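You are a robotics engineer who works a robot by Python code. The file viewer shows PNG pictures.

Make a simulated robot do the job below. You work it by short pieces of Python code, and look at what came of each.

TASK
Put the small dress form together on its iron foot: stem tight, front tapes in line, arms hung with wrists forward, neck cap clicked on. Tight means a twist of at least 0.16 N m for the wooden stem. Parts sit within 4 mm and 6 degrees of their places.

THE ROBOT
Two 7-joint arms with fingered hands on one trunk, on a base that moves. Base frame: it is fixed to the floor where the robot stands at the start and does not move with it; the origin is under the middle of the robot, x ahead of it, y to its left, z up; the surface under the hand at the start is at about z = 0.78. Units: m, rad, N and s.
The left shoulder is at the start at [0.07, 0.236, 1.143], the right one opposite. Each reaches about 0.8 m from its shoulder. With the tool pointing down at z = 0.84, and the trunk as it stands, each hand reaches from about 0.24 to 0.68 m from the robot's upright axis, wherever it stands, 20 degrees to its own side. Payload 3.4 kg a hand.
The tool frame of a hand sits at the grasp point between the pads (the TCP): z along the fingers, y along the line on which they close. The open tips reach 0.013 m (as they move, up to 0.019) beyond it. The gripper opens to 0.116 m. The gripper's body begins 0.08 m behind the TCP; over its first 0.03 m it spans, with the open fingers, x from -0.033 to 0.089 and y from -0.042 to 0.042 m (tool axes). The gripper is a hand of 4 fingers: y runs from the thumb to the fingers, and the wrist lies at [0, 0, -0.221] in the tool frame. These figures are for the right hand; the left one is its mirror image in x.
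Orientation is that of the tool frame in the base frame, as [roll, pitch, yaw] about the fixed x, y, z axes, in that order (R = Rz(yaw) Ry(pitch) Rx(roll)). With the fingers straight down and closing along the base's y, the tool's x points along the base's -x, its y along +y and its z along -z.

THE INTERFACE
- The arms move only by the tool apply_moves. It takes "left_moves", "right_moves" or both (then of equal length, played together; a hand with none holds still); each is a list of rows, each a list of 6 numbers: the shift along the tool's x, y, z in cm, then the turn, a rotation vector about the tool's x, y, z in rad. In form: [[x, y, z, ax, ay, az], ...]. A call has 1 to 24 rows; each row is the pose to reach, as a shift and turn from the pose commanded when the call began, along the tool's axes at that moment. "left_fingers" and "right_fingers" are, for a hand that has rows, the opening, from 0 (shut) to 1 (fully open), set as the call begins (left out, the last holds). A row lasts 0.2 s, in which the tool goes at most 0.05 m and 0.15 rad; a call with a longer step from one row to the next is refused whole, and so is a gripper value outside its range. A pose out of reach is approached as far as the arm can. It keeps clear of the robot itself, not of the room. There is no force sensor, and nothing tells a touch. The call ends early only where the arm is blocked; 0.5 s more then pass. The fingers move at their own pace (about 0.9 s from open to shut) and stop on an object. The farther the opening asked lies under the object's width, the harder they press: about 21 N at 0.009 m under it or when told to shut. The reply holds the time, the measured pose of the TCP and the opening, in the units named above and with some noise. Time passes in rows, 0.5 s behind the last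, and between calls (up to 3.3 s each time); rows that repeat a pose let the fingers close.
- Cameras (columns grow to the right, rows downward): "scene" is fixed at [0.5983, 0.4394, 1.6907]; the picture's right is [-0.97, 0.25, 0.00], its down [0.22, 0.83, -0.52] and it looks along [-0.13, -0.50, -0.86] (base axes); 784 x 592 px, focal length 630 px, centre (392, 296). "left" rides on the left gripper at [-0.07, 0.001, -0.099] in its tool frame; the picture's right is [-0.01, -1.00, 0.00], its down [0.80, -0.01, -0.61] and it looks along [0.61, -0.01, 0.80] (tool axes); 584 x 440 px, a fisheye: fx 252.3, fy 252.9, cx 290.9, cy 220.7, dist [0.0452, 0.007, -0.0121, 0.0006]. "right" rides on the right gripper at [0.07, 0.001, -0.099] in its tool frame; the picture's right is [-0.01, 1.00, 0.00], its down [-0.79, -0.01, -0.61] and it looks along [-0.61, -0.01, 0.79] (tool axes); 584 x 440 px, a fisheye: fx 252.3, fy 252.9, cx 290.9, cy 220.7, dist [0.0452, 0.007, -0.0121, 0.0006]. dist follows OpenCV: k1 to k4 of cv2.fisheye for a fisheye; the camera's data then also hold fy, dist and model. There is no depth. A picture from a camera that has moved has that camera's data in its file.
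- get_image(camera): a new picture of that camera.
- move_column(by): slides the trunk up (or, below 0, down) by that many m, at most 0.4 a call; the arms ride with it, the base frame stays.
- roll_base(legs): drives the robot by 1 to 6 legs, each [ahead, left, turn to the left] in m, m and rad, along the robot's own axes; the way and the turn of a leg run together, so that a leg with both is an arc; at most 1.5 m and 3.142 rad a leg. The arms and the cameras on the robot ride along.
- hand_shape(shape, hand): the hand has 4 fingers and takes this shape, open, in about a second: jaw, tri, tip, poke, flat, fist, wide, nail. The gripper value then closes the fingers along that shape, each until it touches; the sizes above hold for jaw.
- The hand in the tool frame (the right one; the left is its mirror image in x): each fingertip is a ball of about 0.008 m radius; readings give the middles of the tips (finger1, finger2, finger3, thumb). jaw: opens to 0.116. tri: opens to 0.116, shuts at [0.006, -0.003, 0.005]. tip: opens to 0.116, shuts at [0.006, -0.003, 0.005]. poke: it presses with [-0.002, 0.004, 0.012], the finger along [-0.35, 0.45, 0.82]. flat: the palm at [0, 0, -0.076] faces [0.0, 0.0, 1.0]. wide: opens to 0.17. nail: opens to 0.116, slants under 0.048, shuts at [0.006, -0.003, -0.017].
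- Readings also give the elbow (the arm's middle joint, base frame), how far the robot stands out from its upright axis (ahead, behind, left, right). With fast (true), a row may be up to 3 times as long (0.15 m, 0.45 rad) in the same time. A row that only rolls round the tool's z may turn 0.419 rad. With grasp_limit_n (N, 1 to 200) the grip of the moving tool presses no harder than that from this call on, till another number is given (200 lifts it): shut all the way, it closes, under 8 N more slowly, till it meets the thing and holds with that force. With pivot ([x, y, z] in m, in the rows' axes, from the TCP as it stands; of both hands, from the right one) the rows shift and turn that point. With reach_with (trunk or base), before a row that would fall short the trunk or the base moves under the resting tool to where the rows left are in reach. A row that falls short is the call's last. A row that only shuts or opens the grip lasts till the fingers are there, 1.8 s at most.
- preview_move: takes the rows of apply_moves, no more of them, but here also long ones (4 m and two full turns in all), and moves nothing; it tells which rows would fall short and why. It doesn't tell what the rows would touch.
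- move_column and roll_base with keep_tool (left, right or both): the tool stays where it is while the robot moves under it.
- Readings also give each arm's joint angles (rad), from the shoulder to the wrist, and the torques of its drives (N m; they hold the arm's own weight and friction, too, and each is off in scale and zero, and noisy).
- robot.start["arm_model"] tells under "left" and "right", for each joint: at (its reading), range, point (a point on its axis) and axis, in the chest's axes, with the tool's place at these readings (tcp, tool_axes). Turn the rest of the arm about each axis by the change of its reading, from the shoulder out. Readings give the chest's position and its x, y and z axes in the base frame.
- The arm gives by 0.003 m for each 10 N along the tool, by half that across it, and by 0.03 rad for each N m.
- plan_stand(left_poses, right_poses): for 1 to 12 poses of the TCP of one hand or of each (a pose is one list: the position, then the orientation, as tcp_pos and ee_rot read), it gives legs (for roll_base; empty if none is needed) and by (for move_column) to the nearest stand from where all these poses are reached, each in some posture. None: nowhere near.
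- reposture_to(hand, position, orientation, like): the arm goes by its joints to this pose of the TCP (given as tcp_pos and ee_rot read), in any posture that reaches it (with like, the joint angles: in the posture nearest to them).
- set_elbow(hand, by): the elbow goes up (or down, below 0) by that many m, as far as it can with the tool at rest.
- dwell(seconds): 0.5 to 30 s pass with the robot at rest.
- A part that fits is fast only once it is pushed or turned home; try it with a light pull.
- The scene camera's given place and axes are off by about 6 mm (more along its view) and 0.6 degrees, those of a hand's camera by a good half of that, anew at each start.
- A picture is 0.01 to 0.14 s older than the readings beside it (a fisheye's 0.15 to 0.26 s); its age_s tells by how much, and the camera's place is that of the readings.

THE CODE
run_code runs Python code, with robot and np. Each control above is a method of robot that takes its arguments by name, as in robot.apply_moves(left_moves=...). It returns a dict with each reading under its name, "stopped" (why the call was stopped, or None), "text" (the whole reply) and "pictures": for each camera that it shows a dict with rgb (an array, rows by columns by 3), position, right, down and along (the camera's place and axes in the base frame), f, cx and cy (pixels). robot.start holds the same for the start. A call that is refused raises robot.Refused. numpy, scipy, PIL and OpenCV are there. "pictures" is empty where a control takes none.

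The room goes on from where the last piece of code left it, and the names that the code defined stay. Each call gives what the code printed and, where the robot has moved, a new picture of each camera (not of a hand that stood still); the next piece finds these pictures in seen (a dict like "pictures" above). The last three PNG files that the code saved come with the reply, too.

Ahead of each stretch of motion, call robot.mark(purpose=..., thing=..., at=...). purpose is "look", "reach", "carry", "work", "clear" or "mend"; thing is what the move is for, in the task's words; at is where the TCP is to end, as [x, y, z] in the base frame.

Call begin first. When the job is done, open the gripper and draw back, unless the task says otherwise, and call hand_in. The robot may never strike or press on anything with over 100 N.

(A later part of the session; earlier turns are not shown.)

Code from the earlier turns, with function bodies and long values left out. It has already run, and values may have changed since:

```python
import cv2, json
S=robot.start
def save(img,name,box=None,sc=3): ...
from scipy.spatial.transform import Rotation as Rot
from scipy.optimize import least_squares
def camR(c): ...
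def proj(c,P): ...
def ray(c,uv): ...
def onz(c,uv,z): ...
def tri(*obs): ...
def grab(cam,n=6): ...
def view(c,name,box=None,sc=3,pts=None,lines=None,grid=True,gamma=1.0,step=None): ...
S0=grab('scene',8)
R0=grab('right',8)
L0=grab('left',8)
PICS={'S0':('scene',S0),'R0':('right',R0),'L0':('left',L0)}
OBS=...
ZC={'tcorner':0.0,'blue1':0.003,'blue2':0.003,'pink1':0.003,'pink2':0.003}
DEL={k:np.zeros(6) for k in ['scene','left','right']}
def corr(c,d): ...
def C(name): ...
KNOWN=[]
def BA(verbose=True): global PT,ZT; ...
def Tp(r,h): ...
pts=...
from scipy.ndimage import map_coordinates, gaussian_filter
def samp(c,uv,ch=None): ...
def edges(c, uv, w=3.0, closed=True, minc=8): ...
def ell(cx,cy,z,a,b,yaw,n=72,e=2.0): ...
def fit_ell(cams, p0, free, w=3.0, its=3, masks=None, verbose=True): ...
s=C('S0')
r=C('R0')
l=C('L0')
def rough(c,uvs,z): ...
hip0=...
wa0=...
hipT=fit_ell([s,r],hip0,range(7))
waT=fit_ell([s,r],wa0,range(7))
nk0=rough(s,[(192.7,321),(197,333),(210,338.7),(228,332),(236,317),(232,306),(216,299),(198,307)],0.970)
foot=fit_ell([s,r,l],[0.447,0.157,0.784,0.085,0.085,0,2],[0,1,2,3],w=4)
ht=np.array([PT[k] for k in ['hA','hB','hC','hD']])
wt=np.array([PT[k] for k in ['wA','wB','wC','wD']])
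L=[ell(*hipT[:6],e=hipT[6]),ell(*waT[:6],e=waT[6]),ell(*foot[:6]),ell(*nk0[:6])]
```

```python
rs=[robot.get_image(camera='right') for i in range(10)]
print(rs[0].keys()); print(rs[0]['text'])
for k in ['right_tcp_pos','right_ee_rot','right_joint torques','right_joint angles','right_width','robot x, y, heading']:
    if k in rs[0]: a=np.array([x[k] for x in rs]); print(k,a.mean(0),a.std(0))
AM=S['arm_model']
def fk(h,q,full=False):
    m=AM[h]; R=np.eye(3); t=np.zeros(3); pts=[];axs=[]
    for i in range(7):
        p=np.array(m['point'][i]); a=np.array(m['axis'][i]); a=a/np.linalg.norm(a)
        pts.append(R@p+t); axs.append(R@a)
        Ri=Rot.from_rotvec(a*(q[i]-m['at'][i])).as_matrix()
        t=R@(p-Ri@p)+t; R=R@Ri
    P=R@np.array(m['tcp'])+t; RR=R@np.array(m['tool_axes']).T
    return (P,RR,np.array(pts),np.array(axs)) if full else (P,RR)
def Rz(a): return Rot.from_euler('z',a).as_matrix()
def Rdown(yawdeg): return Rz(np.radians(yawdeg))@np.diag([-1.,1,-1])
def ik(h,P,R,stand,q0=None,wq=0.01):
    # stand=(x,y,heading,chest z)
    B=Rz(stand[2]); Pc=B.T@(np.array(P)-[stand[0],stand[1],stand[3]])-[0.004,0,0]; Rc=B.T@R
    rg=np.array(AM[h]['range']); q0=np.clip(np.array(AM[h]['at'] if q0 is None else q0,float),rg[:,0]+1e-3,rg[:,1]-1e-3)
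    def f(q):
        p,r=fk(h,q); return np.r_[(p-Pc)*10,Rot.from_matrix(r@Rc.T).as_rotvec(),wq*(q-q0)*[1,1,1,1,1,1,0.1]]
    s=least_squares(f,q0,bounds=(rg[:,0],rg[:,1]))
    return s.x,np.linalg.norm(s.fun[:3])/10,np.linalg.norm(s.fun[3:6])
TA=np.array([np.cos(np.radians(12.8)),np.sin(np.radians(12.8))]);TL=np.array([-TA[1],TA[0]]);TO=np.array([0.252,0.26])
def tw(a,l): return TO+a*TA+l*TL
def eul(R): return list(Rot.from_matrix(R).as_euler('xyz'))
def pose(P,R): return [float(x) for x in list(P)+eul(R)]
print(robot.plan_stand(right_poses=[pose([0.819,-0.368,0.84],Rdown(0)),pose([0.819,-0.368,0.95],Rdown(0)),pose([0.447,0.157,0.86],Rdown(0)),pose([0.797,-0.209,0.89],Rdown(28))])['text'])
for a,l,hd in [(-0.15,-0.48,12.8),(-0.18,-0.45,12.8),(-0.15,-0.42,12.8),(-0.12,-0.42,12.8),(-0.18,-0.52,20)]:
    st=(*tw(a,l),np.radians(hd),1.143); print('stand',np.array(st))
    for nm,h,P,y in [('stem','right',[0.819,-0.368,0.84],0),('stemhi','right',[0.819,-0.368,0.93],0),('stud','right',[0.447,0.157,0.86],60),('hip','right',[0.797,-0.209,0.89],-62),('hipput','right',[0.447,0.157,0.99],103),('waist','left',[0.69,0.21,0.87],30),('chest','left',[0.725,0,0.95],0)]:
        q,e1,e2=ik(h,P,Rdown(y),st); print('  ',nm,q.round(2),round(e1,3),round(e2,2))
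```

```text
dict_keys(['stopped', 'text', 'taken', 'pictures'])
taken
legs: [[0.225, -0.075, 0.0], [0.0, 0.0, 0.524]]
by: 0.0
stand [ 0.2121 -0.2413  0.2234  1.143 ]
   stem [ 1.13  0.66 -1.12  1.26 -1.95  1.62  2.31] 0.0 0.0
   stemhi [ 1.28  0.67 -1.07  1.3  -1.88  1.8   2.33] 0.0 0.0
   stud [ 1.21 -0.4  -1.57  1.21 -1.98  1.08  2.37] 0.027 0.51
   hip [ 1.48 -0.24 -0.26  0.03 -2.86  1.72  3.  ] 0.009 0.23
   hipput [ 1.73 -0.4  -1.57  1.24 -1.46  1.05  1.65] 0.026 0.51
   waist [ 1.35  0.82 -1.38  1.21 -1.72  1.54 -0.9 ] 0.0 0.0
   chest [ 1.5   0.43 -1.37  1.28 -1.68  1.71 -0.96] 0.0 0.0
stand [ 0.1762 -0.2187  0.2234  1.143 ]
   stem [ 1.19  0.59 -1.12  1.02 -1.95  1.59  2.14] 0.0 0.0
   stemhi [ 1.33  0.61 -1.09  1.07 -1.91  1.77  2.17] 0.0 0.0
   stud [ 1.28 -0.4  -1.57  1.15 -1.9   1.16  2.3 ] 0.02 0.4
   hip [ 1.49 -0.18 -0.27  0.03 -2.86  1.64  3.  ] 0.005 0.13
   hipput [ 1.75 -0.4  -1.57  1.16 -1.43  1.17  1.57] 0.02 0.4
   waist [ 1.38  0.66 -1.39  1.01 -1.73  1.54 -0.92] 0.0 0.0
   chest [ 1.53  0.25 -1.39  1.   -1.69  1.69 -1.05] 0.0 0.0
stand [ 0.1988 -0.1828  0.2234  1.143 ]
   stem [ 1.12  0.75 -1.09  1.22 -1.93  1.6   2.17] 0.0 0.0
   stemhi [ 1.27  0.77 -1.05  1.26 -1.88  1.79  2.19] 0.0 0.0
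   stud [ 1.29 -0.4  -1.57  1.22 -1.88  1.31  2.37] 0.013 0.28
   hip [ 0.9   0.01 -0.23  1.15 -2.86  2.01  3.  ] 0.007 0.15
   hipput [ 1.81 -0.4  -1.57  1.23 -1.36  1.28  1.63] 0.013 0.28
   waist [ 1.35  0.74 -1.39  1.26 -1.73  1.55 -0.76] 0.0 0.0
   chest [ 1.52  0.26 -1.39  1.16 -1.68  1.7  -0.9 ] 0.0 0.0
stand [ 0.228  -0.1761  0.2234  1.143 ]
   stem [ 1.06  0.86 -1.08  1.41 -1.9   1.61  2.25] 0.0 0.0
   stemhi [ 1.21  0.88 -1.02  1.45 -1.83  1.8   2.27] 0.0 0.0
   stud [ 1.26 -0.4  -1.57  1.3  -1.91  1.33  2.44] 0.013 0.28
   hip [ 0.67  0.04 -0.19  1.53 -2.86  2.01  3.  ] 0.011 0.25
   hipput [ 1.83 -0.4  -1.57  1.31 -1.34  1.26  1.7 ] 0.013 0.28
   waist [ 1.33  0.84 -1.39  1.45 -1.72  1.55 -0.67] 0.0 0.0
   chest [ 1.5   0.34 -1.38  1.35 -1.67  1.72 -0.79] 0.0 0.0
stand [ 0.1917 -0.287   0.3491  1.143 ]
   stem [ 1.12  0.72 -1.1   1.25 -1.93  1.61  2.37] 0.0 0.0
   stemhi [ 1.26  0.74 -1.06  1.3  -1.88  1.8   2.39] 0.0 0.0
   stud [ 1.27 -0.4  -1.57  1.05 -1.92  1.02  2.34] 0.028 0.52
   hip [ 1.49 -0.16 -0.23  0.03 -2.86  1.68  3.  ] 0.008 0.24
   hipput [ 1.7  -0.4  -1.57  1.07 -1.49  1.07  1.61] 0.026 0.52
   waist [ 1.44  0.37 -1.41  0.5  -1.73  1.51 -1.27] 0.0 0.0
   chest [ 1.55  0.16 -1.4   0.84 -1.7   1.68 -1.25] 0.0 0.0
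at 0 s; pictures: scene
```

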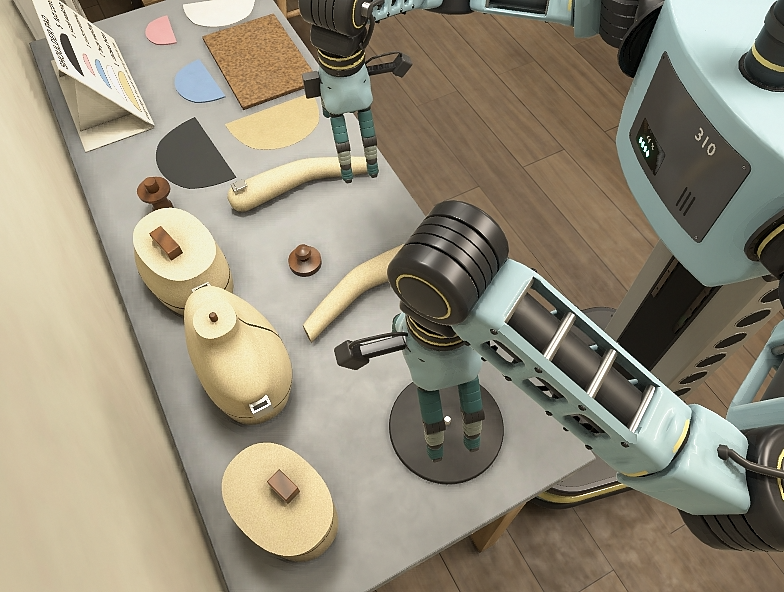

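```python
def margin(h,q):
    rg=np.array(AM[h]['range']); return np.minimum(q-rg[:,0],rg[:,1]-q)
def ikm(h,P,R,st,q0=None):
    best=None
    base=np.array(AM[h]['at']) if q0 is None else np.array(q0)
    for q7 in (-2,0,2):
        q=base.copy(); q[6]=q7; q[5]=min(q[5],1.7); r=ik(h,P,R,st,q)
        if best is None or r[1]*10+r[2]<best[1]*10+best[2]-1e-4: best=r
    return best
def Rfrom(z,x):
    z=np.array(z,float);z/=np.linalg.norm(z);x=np.array(x,float);x=x-z*(x@z);x/=np.linalg.norm(x);return np.c_[x,np.cross(z,x),z]
def dirv(b,el=0): b=np.radians(b);el=np.radians(el);return np.array([np.cos(b)*np.cos(el),np.sin(b)*np.cos(el),np.sin(el)])
STUD=np.array([0.4468,0.1569,0])
for x,y,hd in [(0.2,-0.17,35),(0.19,-0.16,30),(0.18,-0.15,35),(0.2,-0.15,30),(0.2,-0.17,42)]:
    st=(x,y,np.radians(hd),1.143); print('stand',x,y,hd,'table a',(np.array([x,y])-TO)@TA)
    b=hd+110
    for nm,h,P,R in [('stem','right',[0.819,-0.368,0.84],Rdown(60)),('stemhi','right',[0.819,-0.368,0.93],Rdown(60)),('stud','right',[0.447,0.157,0.86],Rdown(60)),('hip','right',[0.797,-0.209,0.89],Rdown(118)),('hipput','right',[0.447,0.157,1.03],Rdown(130)),
        ('hold','left',STUD+0.07*dirv(b)+[0,0,0.8],Rfrom(-dirv(b,40),dirv(b+90))),('hold2','left',STUD+0.07*dirv(b)+[0,0,0.8],Rfrom(-dirv(b,40),dirv(b-90))),('waist','left',[0.69,0.21,0.87],Rdown(-57)),('waistput','left',[0.447,0.157,1.08],Rdown(130)),('chest','left',[0.725,0,0.95],Rdown(0)),('chestR','right',[0.725,0,0.95],Rdown(100))]:
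        q,e1,e2=ikm(h,P,R,st); print('  ',nm,q.round(2),round(e1,3),round(e2,2),margin(h,q)[:6].min().round(2))
```

```text
stand 0.2 -0.17 35 table a -0.14597362040026024
   stem [ 1.03  1.57 -1.28  1.64 -1.59  1.32  1.21] 0.0 0.0 0.68
   stemhi [ 1.18  1.61 -1.17  1.68 -1.55  1.58  1.21] 0.0 0.0 0.43
   stud [ 1.24 -0.14 -1.43  1.35 -1.93  1.67  2.58] 0.0 0.0 0.27
   hip [ 1.09  1.22 -1.09  1.72 -1.72  1.62  0.58] 0.0 0.0 0.39
   hipput [ 1.57 -0.19 -1.22  1.3  -1.67  1.91  1.39] 0.0 0.0 0.1
   hold [ 1.03  1.5  -1.74  2.13 -0.95  0.39 -1.35] 0.0 0.0 0.39
   hold2 [ 1.03  1.5  -1.74  2.13 -0.95  0.39  1.79] 0.0 0.0 0.39
   waist [ 1.46 -0.25 -1.48  0.21 -1.71  1.46 -2.72] 0.001 0.03 0.15
   waistput [ 1.73  0.7  -1.24  1.95 -1.28  1.92  1.4 ] 0.0 0.0 0.09
   chest [ 1.63 -0.4  -1.57  0.58 -1.54  1.46 -1.2 ] 0.006 0.14 0.0
   chestR [ 1.34  0.58 -1.16  1.49 -1.79  1.83  1.28] 0.0 0.0 0.18
stand 0.19 -0.16 30 table a -0.1535096289671212
   stem [ 1.    1.39 -1.17  1.51 -1.66  1.41  1.16] 0.0 0.0 0.6
   stemhi [ 1.15  1.42 -1.08  1.56 -1.63  1.65  1.17] 0.0 0.0 0.36
   stud [ 1.25 -0.21 -1.44  1.29 -1.93  1.66  2.5 ] 0.0 0.0 0.2
   hip [ 1.13  1.05 -1.09  1.59 -1.78  1.67  0.51] 0.0 0.0 0.34
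   hipput [ 1.58 -0.26 -1.22  1.23 -1.68  1.9   1.31] 0.0 0.0 0.11
   hold [ 1.08  1.56 -1.81  2.12 -0.84  0.43 -1.49] 0.0 0.0 0.39
   hold2 [ 1.08  1.56 -1.81  2.12 -0.84  0.43  1.65] 0.0 0.0 0.39
   waist [ 1.45 -0.04 -1.48  0.48 -1.71  1.51 -2.57] 0.0 0.0 0.36
   waistput [ 1.73  0.78 -1.23  2.   -1.26  1.93  1.47] 0.0 0.0 0.08
   chest [ 1.63 -0.4  -1.57  0.48 -1.54  1.52 -1.22] 0.004 0.09 0.0
   chestR [ 1.37  0.45 -1.19  1.36 -1.81  1.82  1.19] 0.0 0.0 0.19
stand 0.18 -0.15 35 table a -0.16104563753398216
   stem [ 1.02  1.54 -1.27  1.52 -1.57  1.33  1.11] 0.0 0.0 0.67
   stemhi [ 1.17  1.58 -1.16  1.56 -1.57  1.59  1.11] 0.0 0.0 0.42
   stud [ 1.23 -0.03 -1.42  1.45 -1.92  1.68  2.58] 0.0 0.0 0.33
   hip [ 1.09  1.23 -1.09  1.64 -1.72  1.61  0.49] 0.0 0.0 0.39
   hipput [ 1.55 -0.09 -1.21  1.4  -1.65  1.92  1.39] 0.0 0.0 0.09
   hold [ 0.98  1.42 -1.68  2.15 -1.16  0.35 -1.12] 0.0 0.0 0.37
   hold2 [ 0.98  1.42 -1.68  2.15 -1.16  0.35  2.02] 0.0 0.0 0.37
   waist [ 1.46 -0.29 -1.49  0.2  -1.71  1.4  -2.68] 0.004 0.09 0.11
   waistput [ 1.74  0.6  -1.26  1.89 -1.3   1.91  1.44] 0.0 0.0 0.1
   chest [ 1.62 -0.4  -1.57  0.61 -1.55  1.36 -1.16] 0.011 0.24 0.0
   chestR [ 1.33  0.63 -1.15  1.48 -1.79  1.83  1.21] 0.0 0.0 0.18
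stand 0.2 -0.15 30 table a -0.14154265044787087
   stem [ 1.01  1.44 -1.2   1.56 -1.64  1.38  1.16] 0.0 0.0 0.62
   stemhi [ 1.15  1.48 -1.1   1.6  -1.61  1.63  1.17] 0.0 0.0 0.38
   stud [ 1.24 -0.18 -1.45  1.36 -1.93  1.67  2.55] 0.0 0.0 0.22
   hip [ 1.12  1.1  -1.09  1.65 -1.76  1.65  0.53] 0.0 0.0 0.35
   hipput [ 1.57 -0.24 -1.22  1.31 -1.66  1.9   1.36] 0.0 0.0 0.1
   hold [ 1.1   1.59 -1.85  2.17 -0.86  0.4  -1.49] 0.0 0.0 0.35
   hold2 [ 1.1   1.59 -1.85  2.17 -0.86  0.4   1.65] 0.0 0.0 0.35
   waist [ 1.44  0.06 -1.49  0.69 -1.71  1.52 -2.46] 0.0 0.0 0.46
   waistput [ 1.73  0.79 -1.22  2.05 -1.23  1.92  1.52] 0.0 0.0 0.08
   chest [ 1.63 -0.4  -1.57  0.51 -1.53  1.55 -1.18] 0.003 0.06 0.0
   chestR [ 1.36  0.49 -1.18  1.44 -1.8   1.83  1.23] 0.0 0.0 0.18
stand 0.2 -0.17 42 table a -0.14597362040026024
   stem [ 1.11  1.79 -1.45  1.71 -1.52  1.23  1.17] 0.0 0.0 0.77
   stemhi [ 1.26  1.84 -1.31  1.75 -1.5   1.52  1.17] 0.0 0.0 0.49
   stud [ 1.23  0.04 -1.41  1.5  -1.92  1.69  2.68] 0.0 0.0 0.32
   hip [ 1.09  1.47 -1.16  1.83 -1.63  1.52  0.59] 0.0 0.0 0.49
   hipput [ 1.54 -0.02 -1.21  1.46 -1.64  1.93  1.5 ] 0.0 0.0 0.08
   hold [ 0.96  1.36 -1.64  2.14 -1.32  0.34 -0.93] 0.0 0.0 0.37
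   hold2 [ 0.96  1.36 -1.64  2.14 -1.32  0.34  2.21] 0.0 0.0 0.37
   waist [ 1.46 -0.37 -1.51  0.2  -1.71  1.34 -2.73] 0.007 0.15 0.03
   waistput [ 1.75  0.53 -1.27  1.82 -1.31  1.9   1.32] 0.0 0.0 0.11
   chest [ 1.62 -0.4  -1.57  0.73 -1.56  1.31 -1.17] 0.013 0.29 0.0
   chestR [ 1.28  0.79 -1.11  1.65 -1.75  1.84  1.34] 0.0 0.0 0.17
at 0 s; pictures: none, as the robot has not moved
```

```python
LOG=[S]
def show(r,hs=('left','right')):
    print('t',r['t'],'stopped',r['stopped'],'base',r['robot x, y, heading'],'chest',r['chest position'])
    for h in hs:
        print(h,'p',np.array(r[h+'_tcp_pos']),'rot',np.array(r[h+'_ee_rot']),'w',r[h+'_width'],'\n   q',np.array(r[h+'_joint angles']),'\n   tau',np.array(r[h+'_joint torques']),'elbow',r[h+'_elbow'])
def arc(dx,dy,th):
    if abs(th)<1e-6: return [dx,dy,0.]
    V=np.array([[np.sin(th),-(1-np.cos(th))],[1-np.cos(th),np.sin(th)]])/th
    v=np.linalg.solve(V,[dx,dy]); return [float(v[0]),float(v[1]),float(th)]
robot.mark(purpose='reach',thing='wooden stem',at=[0.819,-0.368,0.84])
r=robot.move_column(by=0.08); LOG.append(r); show(r)
r=robot.roll_base(legs=[arc(0.2,-0.15,np.radians(30))]); LOG.append(r); show(r); print(r['text'])
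```

```text
t 1.7 stopped None base [-0.0008, 0.0014, 0.003] chest [0.0037, -0.0002, 1.2238]
left p [0.4993 0.2073 1.171 ] rot [ 3.141 -0.002  3.141] w 0.1154 
   q [ 1.7    0.709 -1.215  1.52  -1.487  2.012 -0.723] 
   tau [12.17 -0.14  5.18 -0.89 -0.07  0.12  0.  ] elbow [0.2922, 0.3924, 1.2599]
right p [ 0.4914 -0.2221  1.0934] rot [-3.141 -0.002 -3.14 ] w 0.1158 
   q [ 1.339  0.766 -0.979  1.684 -1.702  2.011  2.409] 
   tau [11.66  0.93  6.39  1.08  0.23 -0.09 -0.03] elbow [0.2808, -0.4112, 1.1912]
t 4.0 stopped None base [0.1971, -0.1493, 0.519] chest [0.203, -0.149, 1.2241]
left p [0.5278 0.2757 1.171 ] rot [ 3.141 -0.003 -2.62 ] w 0.1154 
   q [ 1.7    0.709 -1.215  1.522 -1.487  2.012 -0.721] 
   tau [12.27  1.1   5.14 -0.72  0.    0.13 -0.02] elbow [0.2565, 0.3367, 1.2636]
right p [ 0.7368 -0.1004  1.0923] rot [-3.142 -0.004 -2.619] w 0.1158 
   q [ 1.339  0.768 -0.979  1.684 -1.702  2.011  2.409] 
   tau [11.24  1.13  6.47  1.26  0.22 -0.16 -0.01] elbow [0.6453, -0.363, 1.1909]
t: 4.0
left_tcp_pos: [0.5278, 0.2757, 1.171]
left_ee_rot: [3.141, -0.003, -2.62]
left_width: 0.1154
left_shape: jaw
left_fingertips: [[-0.0189, 0.066, 0.0051], [0.019, 0.0658, 0.0047], [0.0193, -0.0659, 0.0051], [-0.019, -0.0659, 0.0049]]
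left_joint angles: [1.7, 0.709, -1.215, 1.522, -1.487, 2.012, -0.721]
left_joint torques: [12.27, 1.1, 5.14, -0.72, 0.0, 0.13, -0.02]
left_elbow: [0.2565, 0.3367, 1.2636]
right_tcp_pos: [0.7368, -0.1004, 1.0923]
right_ee_rot: [-3.142, -0.004, -2.619]
right_width: 0.1158
right_shape: jaw
right_fingertips: [[0.0187, 0.0658, 0.0048], [-0.0193, 0.0658, 0.0052], [-0.019, -0.0662, 0.0055], [0.0192, -0.0669, 0.005]]
right_joint angles: [1.339, 0.768, -0.979, 1.684, -1.702, 2.011, 2.409]
right_joint torques: [11.24, 1.13, 6.47, 1.26, 0.22, -0.16, -0.01]
right_elbow: [0.6453, -0.363, 1.1909]
trunk travel left (down, up): [-0.73, 0.21]
robot x, y, heading: [0.1971, -0.1493, 0.519]
stands out: [0.594, 0.263, 0.467, 0.487]
chest position: [0.203, -0.149, 1.2241]
chest axes: [[0.8667, 0.4988, -0.0039], [-0.4988, 0.8667, 0.0007], [0.0037, 0.0013, 1.0]]
at 4 s; pictures: scene, right, left
```

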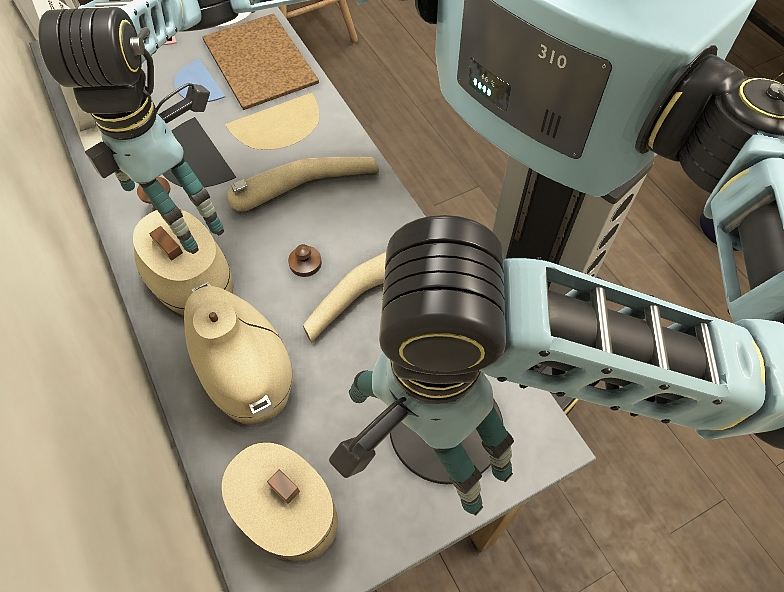

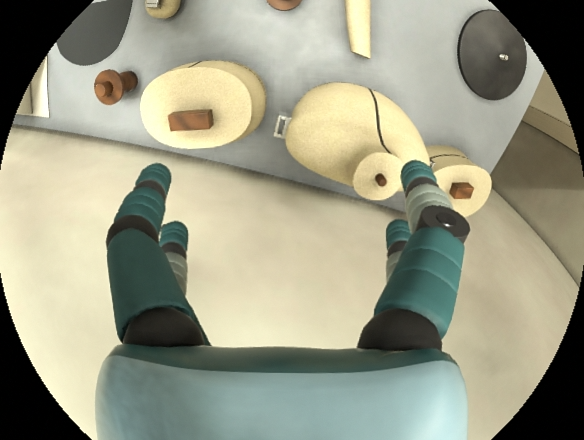

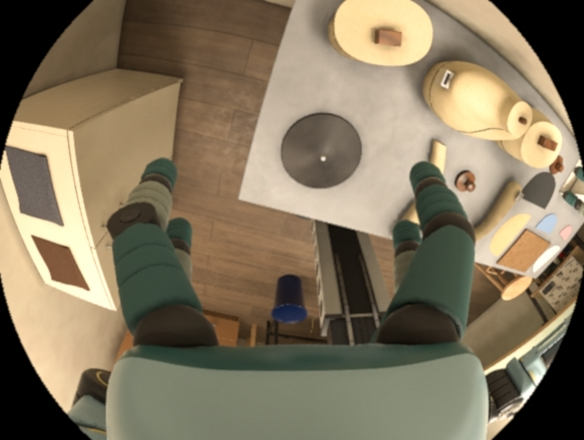

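```python
S1=grab('scene',6);R1=grab('right',6);L1=grab('left',6)
PICS.update({'S1':('scene',S1),'R1':('right',R1),'L1':('left',L1)})
def mount(r,h,c):
    p,R=Tp(r,h); return R.T@(np.array(c['position'])-p), R.T@camR(c).T
for rr,cr,cl in [(S,R0,L0),(r,R1,L1)]:
    print(mount(rr,'right',cr)); print(mount(rr,'left',cl))
print(seen['right']['position'],R1['position'])
def ptsview(pic,name,box,sc,names=None,**k):
    c=C(pic); names=names or list(PT); uv=proj(c,np.array([PT[n] for n in names]))
    for n,u in zip(names,uv):
        if box[0]<u[0]<box[2] and box[1]<u[1]<box[3]: print(pic,n,u.round(1))
    view(PICS[pic][1],name,box,sc,pts=uv,**k)
ptsview('R1','a.png',(85,55,235,155),9)
ptsview('R1','b.png',(260,30,530,220),5)
ptsview('L1','c.png',(300,0,584,200),5)
```

```text
(array([ 0.0692, -0.0001, -0.0986]), array([[-0.0109, -0.7956, -0.6058],
       [ 1.    , -0.0094, -0.0057],
       [-0.0012, -0.6058,  0.7956]]))
(array([-0.07  ,  0.0018, -0.0999]), array([[-0.0086,  0.7956,  0.6058],
       [-1.    , -0.0064, -0.0058],
       [-0.0008, -0.6058,  0.7956]]))
(array([ 0.0715,  0.0012, -0.1   ]), array([[-0.0092, -0.795 , -0.6065],
       [ 1.    , -0.0076, -0.0051],
       [-0.0006, -0.6066,  0.7951]]))
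(array([-0.0699,  0.0012, -0.0983]), array([[-0.0113,  0.7936,  0.6083],
       [-0.9999, -0.0095, -0.0061],
       [ 0.001 , -0.6083,  0.7936]]))
[ 0.6746 -0.1349  1.1926] [ 0.6746 -0.1349  1.1926]
R1 hA [169.4 114.3]
R1 hB [172.1 130. ]
R1 hC [210.2 127.4]
R1 hD [208.6 111.6]
R1 hDb [213.3 108.2]
R1 stemtop [101.8  88.6]
R1 stud [505.9  57.7]
R1 wA [457.8 187.4]
R1 wB [454.7 198.6]
R1 wC [470.6 198. ]
R1 wD [473.8 187.6]
R1 wDb [468.4 182. ]
R1 neckpin [383.1 181.1]
L1 stud [322.  158.4]
L1 hA [554.5 152. ]
L1 hB [557.9 143.6]
L1 hC [546.2 139. ]
L1 hD [543.  147.7]
L1 hDb [537.2 144.1]
L1 wA [399.8  45.1]
L1 wB [400.7  31.2]
L1 wC [378.   28.6]
L1 wD [377.5  42.3]
L1 wDb [373.6  42.6]
L1 stemtop [561.5 170. ]
L1 neckpin [525.2 122.1]
L1 hookB [519.4 198. ]
L1 capknob [470.1 187.2]
at 4 s; pictures: a.png, b.png, c.png
```

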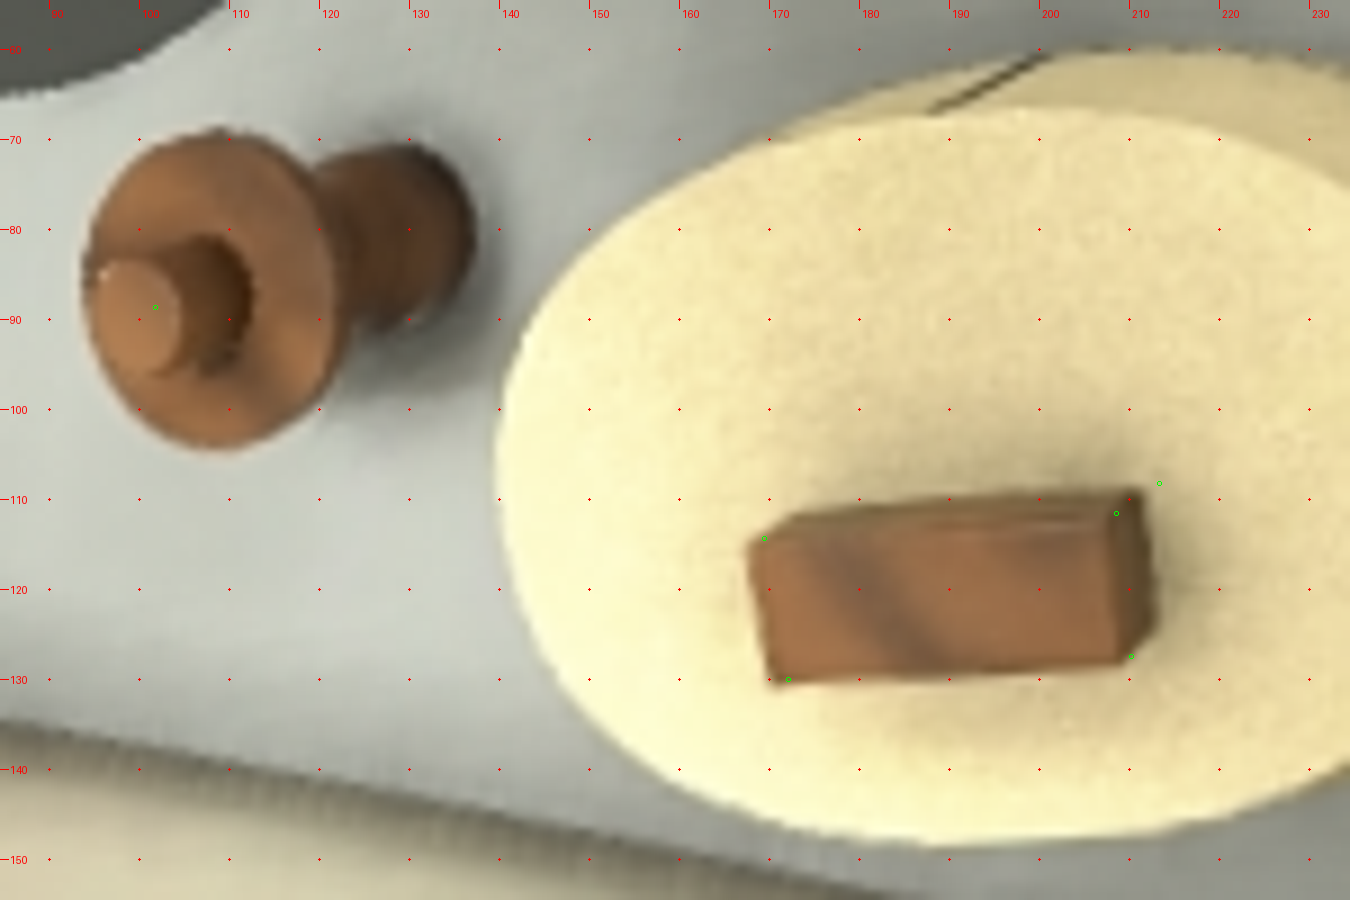

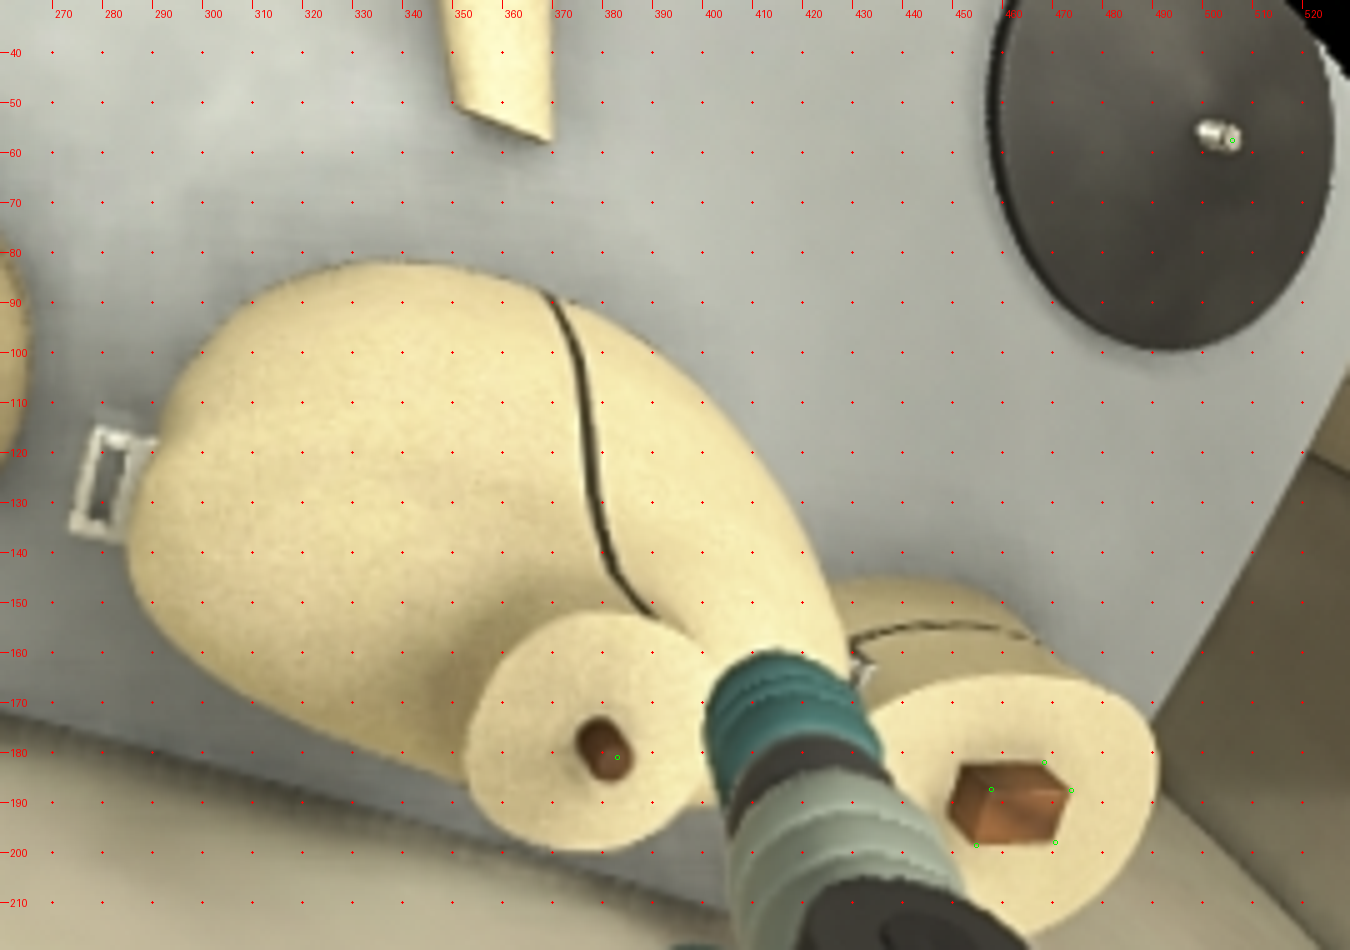

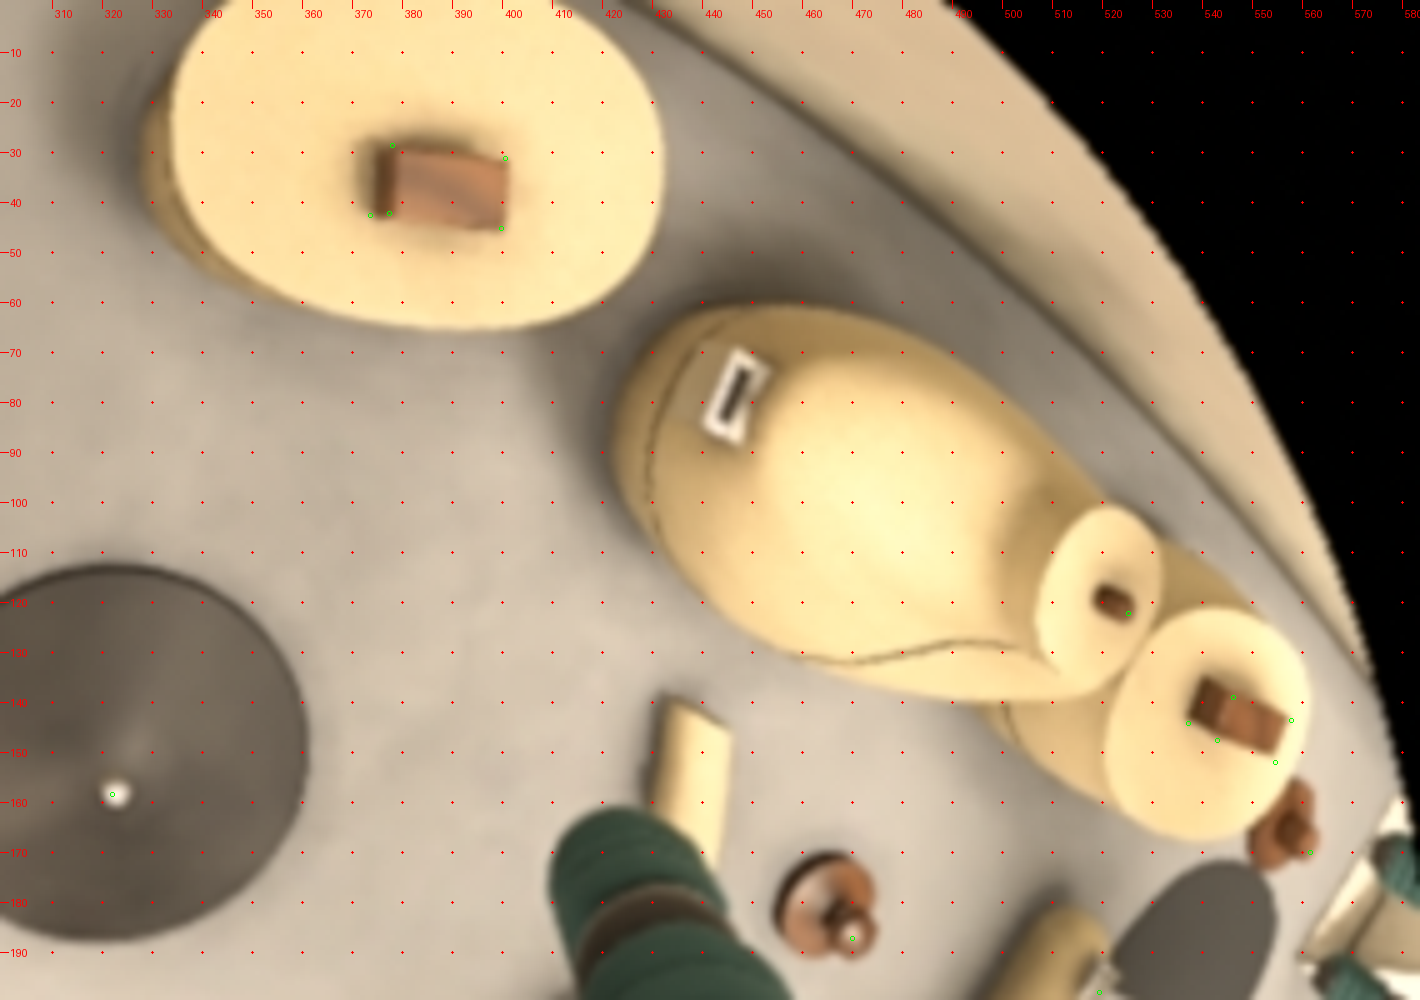

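```python
def add(pic,d):
    for n,uv in d.items(): OBS.setdefault(n,{})[pic]=uv
add('R1',{'hA':(167.4,114.7),'hB':(170.2,130.9),'hC':(208.8,128.4),'hD':(207,112.3),'hDb':(211.5,108.6),'stemtop':(99.6,89.7),'stud':(506,57.2),'wB':(454.3,198.6),'wC':(470.3,198),'wD':(473.8,187.7),'wDb':(468.3,181.7),'neckpin':(382,181.8),'sR1':(278.3,114.3),'sR2':(273.3,136.3)})
add('L1',{'stud':(322.8,158.5),'wA':(400.3,45.7),'wB':(401.5,32),'wC':(378.5,29.3),'wD':(378,43.2),'hA':(554.2,150.7),'hB':(557.2,142.7),'neckpin':(524.3,121.3),'capknob':(470,186.8),'sLc':(446.5,78.6),'sL3':(446.5,69),'sL4':(440,85.3)})
add('S0',{'sLc':(260.2,404.8),'sL3':(253,413.7),'sL4':(271,404),'sR1':(208,281.6),'sR2':(191,289.5)})
INT={k:np.zeros(4) for k in DEL}
def corr(c,d,i=None):
    R=camR(c); c2=dict(c); c2['position']=np.array(c['position'])+R.T@d[:3]
    R2=Rot.from_rotvec(d[3:]).as_matrix().T@R
    c2['right'],c2['down'],c2['along']=R2
    if i is not None:
        c2['f']=c['f']*(1+i[0]); c2['cx']=c['cx']+i[1]; c2['cy']=c['cy']+i[2]
        if 'fy' in c: c2['fy']=c['fy']*(1+i[0]); c2['dist']=np.array(c['dist'])+[i[3],0,0,0]
    return c2
def C(name):
    k,c=PICS[name]; return corr(c,DEL[k],INT[k])
def BA(verbose=True,only=None):
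    global ZT,PT
    names=[n for n in OBS if len(OBS[n])>1]; ks=['scene','left','right']
    x0=np.r_[np.concatenate([DEL[k] for k in ks]),np.concatenate([INT[k] for k in ks]),ZT,np.concatenate([tri(*[(C(p),uv) for p,uv in OBS[n].items()])[0] for n in names])]
    byp={}
    for i,n in enumerate(names):
        for p,uv in OBS[n].items(): byp.setdefault(p,[]).append((i,n,uv))
    def f(x,det=False):
        D={k:x[6*j:6*j+6] for j,k in enumerate(ks)}; I={k:x[18+4*j:22+4*j] for j,k in enumerate(ks)}; r=[];info=[]; X=x[31:].reshape(-1,3)
        cs={p:corr(PICS[p][1],D[PICS[p][0]],I[PICS[p][0]]) for p in set(byp)|{k[0] for k in KNOWN}}
        for p,L in byp.items():
            e=proj(cs[p],X[[a[0] for a in L]])-np.array([a[2] for a in L]); r+=list(e.ravel()/0.4)
            if det: info+=[(a[1],p,ee) for a,ee in zip(L,e)]
        for i,n in enumerate(names):
            if n in ZC: r.append((X[i,2]-x[30]-ZC[n])/0.0015)
        for p,uv,P,s in KNOWN:
            e=proj(cs[p],P)[0]-uv; r+=list(e/s); info.append(('known',p,e))
        r+=list(x[:6]/[.004,.004,.007,.007,.007,.007])+list(x[6:12]/[.002,.002,.003,.004,.004,.004])+list(x[12:18]/[.002,.002,.003,.004,.004,.004])
        r+=list(x[18:30]/np.tile([0.003,0.7,0.7,0.002],3)); r.append((x[30]-0.78)/0.004)
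        return info if det else np.array(r)
    sc=np.full(len(x0),0.001); sc[18:30]=np.tile([0.001,0.3,0.3,0.001],3)
    s=least_squares(f,x0,loss='soft_l1',x_scale=sc); x=s.x
    for j,k in enumerate(ks): DEL[k]=x[6*j:6*j+6]; INT[k]=x[18+4*j:22+4*j]
    ZT=x[30]; PT={n:x[31+3*i:34+3*i] for i,n in enumerate(names)}
    sd=np.sqrt(np.diag(np.linalg.inv(s.jac.T@s.jac)))
    if verbose:
        for k in DEL: print(k,DEL[k],INT[k])
        print('ZT',ZT,sd[30])
        for i,n in enumerate(names):
            if only is None or n in only: print(n,PT[n],sd[31+3*i:34+3*i])
        print('big res',[(n,p,e.round(1)) for n,p,e in f(x,True) if np.abs(e).max()>0.7])
BA()
col=fit_ell([C('S0'),C('R0'),C('R1')],[*PT['stemtop'][:2],0.84,0.029,0.029,0,2],[0,1,2,3])
```

```text
scene [-0.0024  0.0021 -0.0007 -0.007  -0.0025  0.0139] [-0.0007 -0.0093 -0.1761 -0.    ]
left [-0.001  -0.0015 -0.0046  0.0008  0.0022  0.0001] [-0.0002 -0.0946 -0.2596  0.001 ]
right [ 0.0005  0.0001 -0.0016 -0.0042  0.0009  0.0012] [-0.0004 -0.126  -0.292  -0.0005]
ZT 0.7770541483441488 0.0030349266191491806
stud [0.4498 0.1573 0.8085] [0.0009 0.0009 0.0029]
hA [ 0.8039 -0.2369  0.8946] [0.0022 0.0024 0.0026]
hB [ 0.8223 -0.2267  0.895 ] [0.0022 0.0024 0.0026]
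hC [ 0.7972 -0.1804  0.8955] [0.0021 0.0022 0.0026]
hD [ 0.7791 -0.1899  0.8957] [0.002  0.0022 0.0026]
hDb [ 0.7784 -0.1895  0.8777] [0.002  0.0022 0.0026]
wA [0.6912 0.1869 0.8794] [0.0015 0.0011 0.0028]
wB [0.7088 0.1985 0.8806] [0.0015 0.0011 0.0028]
wC [0.6897 0.2278 0.8801] [0.0014 0.0011 0.0028]
wD [0.6725 0.2166 0.8797] [0.0014 0.001  0.0028]
wDb [0.6721 0.2167 0.8611] [0.0014 0.0011 0.0028]
stemtop [ 0.8229 -0.3686  0.8602] [0.0025 0.003  0.0027]
neckpin [ 0.7286 -0.      0.9822] [0.0016 0.0015 0.0023]
hookB [ 0.6779 -0.3458  0.8301] [0.0022 0.0028 0.0029]
hookA [ 0.3878 -0.1435  0.8316] [0.0013 0.0018 0.0027]
cork1 [ 0.6995 -0.8342  0.7866] [0.0034 0.0063 0.0037]
cork2 [ 0.6438 -0.589   0.7886] [0.0027 0.0047 0.0034]
cork3 [ 0.5331 -0.871   0.7863] [0.0032 0.0079 0.0043]
blue1 [ 0.676  -0.6401  0.7795] [0.0028 0.0046 0.0032]
blue2 [ 0.7151 -0.7694  0.7806] [0.0032 0.0054 0.0032]
pink1 [ 0.7579 -0.841   0.7799] [0.0034 0.0059 0.0032]
pink2 [ 0.7706 -0.9422  0.7797] [0.0037 0.0067 0.0033]
tcorner [0.2541 0.2601 0.7773] [0.0019 0.0014 0.0032]
capknob [ 0.5956 -0.189   0.8106] [0.0016 0.0021 0.0028]
sR1 [ 0.7429 -0.1119  0.895 ] [0.0018 0.0019 0.0027]
sR2 [ 0.7694 -0.1043  0.8961] [0.0019 0.0019 0.0027]
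sLc [0.698  0.1033 0.9001] [0.0017 0.0026 0.0052]
sL3 [0.7092 0.113  0.8996] [0.0017 0.0025 0.0052]
sL4 [0.6841 0.1042 0.8969] [0.0017 0.0031 0.006 ]
big res [('capknob', 'L0', array([-1.,  0.]))]
fit [ 0.8238 -0.3697  0.8394  0.0283  0.0283  0.      2.    ] yaw deg 0.0 med res 0.22 [85, 85, 90]
at 4 s; pictures: none, as the robot has not moved
```

```python
from scipy.spatial.transform import Slerp
MS={'left':[],'right':[]}
for rr,cr,cl in [(S,R0,L0),(r,R1,L1)]:
    MS['right'].append(mount(rr,'right',cr)); MS['left'].append(mount(rr,'left',cl))
def MT(h):
    t=np.mean([m[0] for m in MS[h]],0); R=Rot.from_matrix([m[1] for m in MS[h]]).mean().as_matrix(); return t,R
def tcp_of(h,c):
    t,Rm=MT(h); Rc=Rot.from_matrix(camR(c).T).as_matrix(); R=Rc@Rm.T; return np.array(c['position'])-R@t,R
def meas(h):
    return tcp_of(h,robot.get_image(camera=h)['pictures'][h])
CMD={h:meas(h) for h in ['left','right']}
def dense(start,wps,blend=0.04,n=60):
    Ps=[np.array(start[0],float)]+[np.array(w[0],float) for w in wps]; Rs=[start[1]]+[w[1] for w in wps]
    P=[];Q=[]
    for i in range(len(Ps)-1):
        s=np.linspace(0,1,n,endpoint=False); P.append(Ps[i]+s[:,None]*(Ps[i+1]-Ps[i]))
        Q.append(Slerp([0,1],Rot.from_matrix([Rs[i],Rs[i+1]]))(s).as_matrix())
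    P=np.vstack(P+[Ps[-1][None]]); Q=np.concatenate(Q+[Rs[-1][None]])
    for i in range(1,len(Ps)-1):
        a=np.linalg.norm(Ps[i]-Ps[i-1]); b=np.linalg.norm(Ps[i+1]-Ps[i])
        if blend>0 and a>1e-4 and b>1e-4:
            ka=int(min(blend/a,0.49)*n); kb=int(min(blend/b,0.49)*n)
            if ka>0 and kb>0:
                A=P[i*n-ka].copy();B=P[i*n+kb].copy(); t=np.r_[np.linspace(0,.5,ka,endpoint=False),np.linspace(.5,1,kb+1)][:,None]
                P[i*n-ka:i*n+kb+1]=(1-t)**2*A+2*t*(1-t)*Ps[i]+t**2*B
    return P,Rot.from_matrix(Q)
def cost(P,Q,v,w):
    return np.r_[0,np.cumsum(np.maximum(np.linalg.norm(np.diff(P,axis=0),axis=1)/v,(Q[:-1].inv()*Q[1:]).magnitude()/w)+1e-9)]
def plan(paths,v=0.046,w=0.14,blend=0.04,ease=True,N=None):
    D={h:dense(CMD[h],wp,blend) for h,wp in paths.items()}; M={h:cost(*D[h],v,w) for h in D}
    tot=max(m[-1] for m in M.values())
    def wts(n):
        x=np.ones(n)
        if ease and n>=4: x[0]=0.55;x[-1]=0.35;x[-2]=0.75
        return x
    if N is None:
        N=1
        while wts(N).sum()<tot-1e-6: N+=1
    fr=np.cumsum(wts(N))/wts(N).sum(); out={}
    for h in D:
        P,Q=D[h]; idx=np.interp(fr*M[h][-1],M[h],np.arange(len(P))); idx=np.clip(idx,0,len(P)-1)
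        out[h]=[(np.array([np.interp(i,np.arange(len(P)),P[:,k]) for k in range(3)]),R) for i,R in zip(idx,Slerp(np.arange(len(P)),Q)(idx).as_matrix())]
    return out
def rows(start,ps):
    P0,R0_=start; return [[float(x) for x in np.r_[R0_.T@(P-P0)*100,Rot.from_matrix(R0_.T@R).as_rotvec()]] for P,R in ps]
def prev(pl):
    n=len(next(iter(pl.values()))); idx=np.unique(np.linspace(0,n-1,min(n,24)).round().astype(int))
    r=robot.preview_move(**{h+'_moves':rows(CMD[h],[pl[h][i] for i in idx]) for h in pl}); print(n,'rows;',r['text']); return r
def run(pl,fing={},quiet=False,**kw):
    global LAST
    n=len(next(iter(pl.values()))); k=int(np.ceil(n/24)); cuts=np.linspace(0,n,k+1).round().astype(int)
    for a,b in zip(cuts[:-1],cuts[1:]):
        args={h+'_moves':rows(CMD[h],pl[h][a:b]) for h in pl}
        if a==0: args.update({h+'_fingers':float(f) for h,f in fing.items()})
        r=robot.apply_moves(**args,**kw); LOG.append(r); LAST=r
        for h in pl: CMD[h]=pl[h][b-1]
        for h in ['left','right']:
            if h in r['pictures']: MS[h].append(mount(r,h,r['pictures'][h]))
        if r['stopped']: print('STOPPED',r['stopped']); print(r['text']); break
    if not quiet:
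        show(r,list(pl))
        for h in pl:
            p,R=meas(h); print('   ',h,'meas',p,'err mm',((p-CMD[h][0])*1000).round(2),'rot err',Rot.from_matrix(R@CMD[h][1].T).as_rotvec())
    return r
def hold(h,n=1): return {h:[CMD[h]]*n}
print(CMD)
for pic,uv in [('R0',(529.7,111)),('R1',(501,55.7))]:
    zs=np.linspace(0.78,0.81,301); u=proj(C(pic),np.c_[np.tile(PT['stud'][:2],(301,1)),zs]); print('stud base z',zs[np.linalg.norm(u-uv,axis=1).argmin()])
L=[ell(*PT['stud'][:2],z,0.085,0.085,0) for z in (ZT,ZT+0.008)]
view(R1,'a.png',(450,0,535,105),9,lines=[proj(C('R1'),x) for x in L],gamma=0.6)
STEM=np.array([0.8235,-0.3693,0]); STUD=np.r_[PT['stud'][:2],0]
bH=140; RH=Rfrom(-dirv(bH,42),dirv(bH+90)); PH=STUD+0.070*dirv(bH)+[0,0,0.83]
pl=plan({'right':[(STEM+[0,0.02,1.0],Rdown(90)),(STEM+[0,0,0.915],Rdown(102))],'left':[(PH+[-0.01,0.03,0.09],RH),(PH,RH)]})
prev(pl)
```

```text
{'left': (array([0.5278, 0.2753, 1.1703]), array([[-0.8663, -0.4994, -0.0047],
       [-0.4994,  0.8664, -0.001 ],
       [ 0.0046,  0.0015, -1.    ]])), 'right': (array([ 0.7355, -0.1003,  1.093 ]), array([[-0.8661, -0.4999, -0.0031],
       [-0.4999,  0.8661, -0.0017],
       [ 0.0035,  0.0001, -1.    ]]))}
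stud base z 0.7954
stud base z 0.7954
11 rows; every row is in reach
left fingertips at the last pose, as now bent (base frame): [[0.376, 0.244, 0.779], [0.352, 0.214, 0.779], [0.419, 0.158, 0.877], [0.444, 0.187, 0.877]]
right fingertips at the last pose, as now bent (base frame): [[0.761, -0.401, 0.911], [0.754, -0.364, 0.911], [0.883, -0.337, 0.911], [0.891, -0.374, 0.911]]
at 4 s; pictures: scene, a.png
```

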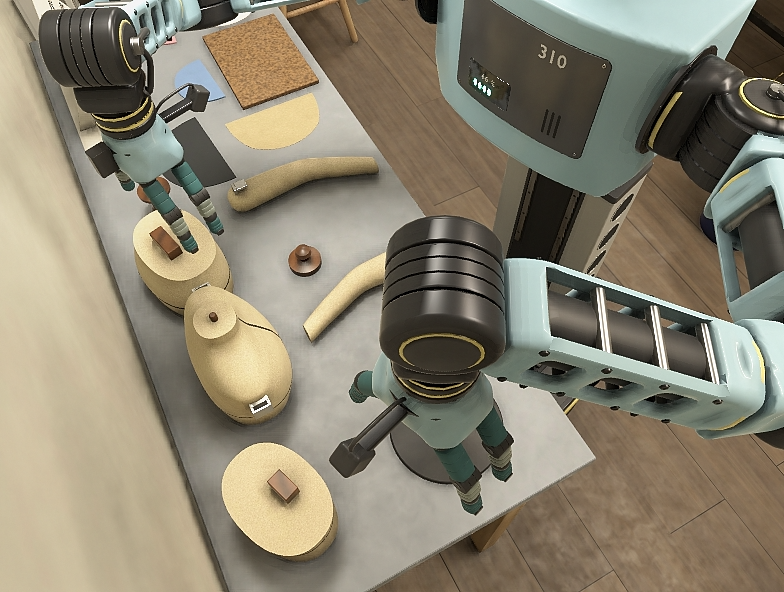

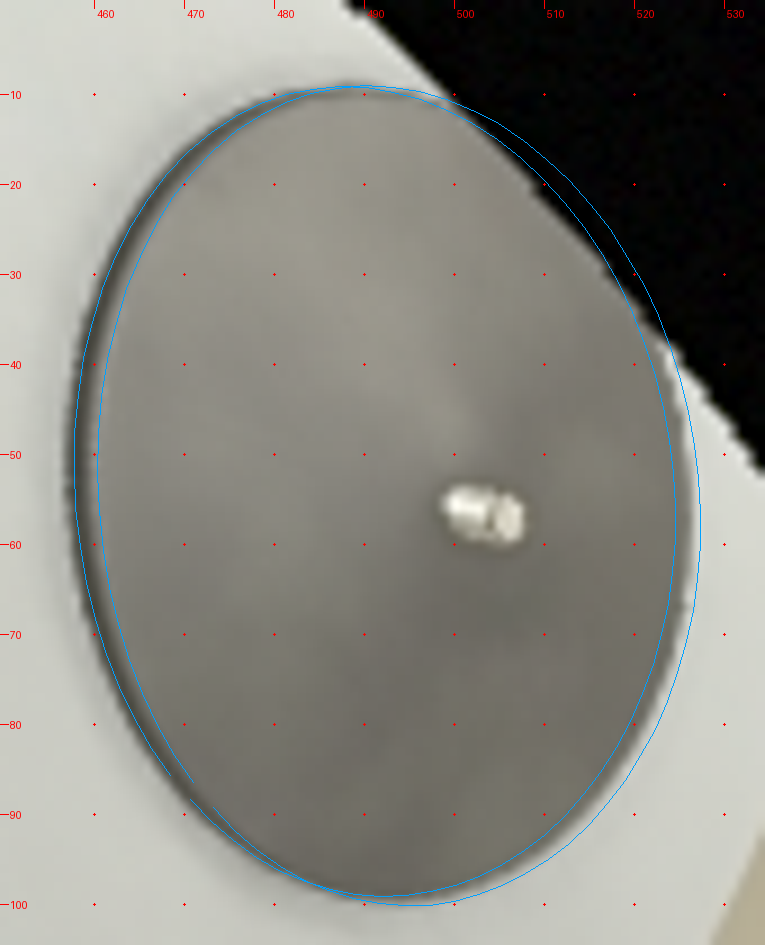

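```python
robot.mark(purpose='reach',thing='wooden stem',at=[0.8235,-0.369,0.84])
r=run(pl,{'left':0.0,'right':0.66})
print(r['left_fingertips'],r['right_fingertips'])
```

```text
t 7.7 stopped None base [0.1972, -0.1493, 0.519] chest [0.2, -0.151, 1.2208]
right p [ 0.8215 -0.3676  0.9163] rot [-3.141  0.    -1.362] w 0.0764 
   q [ 1.082  1.431 -1.278  1.55  -1.634  1.375  0.428] 
   tau [ 6.8   5.6   6.47  0.21  0.14 -0.12 -0.08] elbow [0.5641, -0.5235, 1.1986]
left p [0.3954 0.2038 0.832 ] rot [-2.302 -0.001 -2.274] w 0.0128 
   q [ 0.761  1.473 -1.597  2.049 -0.853  0.351 -1.555] 
   tau [ 4.83  6.94  3.35  1.97  0.19  0.06 -0.09] elbow [0.0396, 0.3437, 1.1771]
    right meas [ 0.8211 -0.3671  0.9149] err mm [-2.36  2.17 -0.11] rot err [ 0.0004 -0.0018  0.0003]
    left meas [0.394  0.2034 0.8314] err mm [-2.19  1.2   1.4 ] rot err [ 0.0001 -0.0015 -0.0057]
[[-0.0188, 0.0194, 0.0048], [0.0186, 0.0188, 0.0049], [0.0198, -0.018, 0.0053], [-0.0197, -0.011, 0.0048]] [[0.0187, 0.0462, 0.0052], [-0.0183, 0.0461, 0.0048], [-0.0199, -0.046, 0.005], [0.0188, -0.0457, 0.0038]]
at 8 s; pictures: scene, right, left
```

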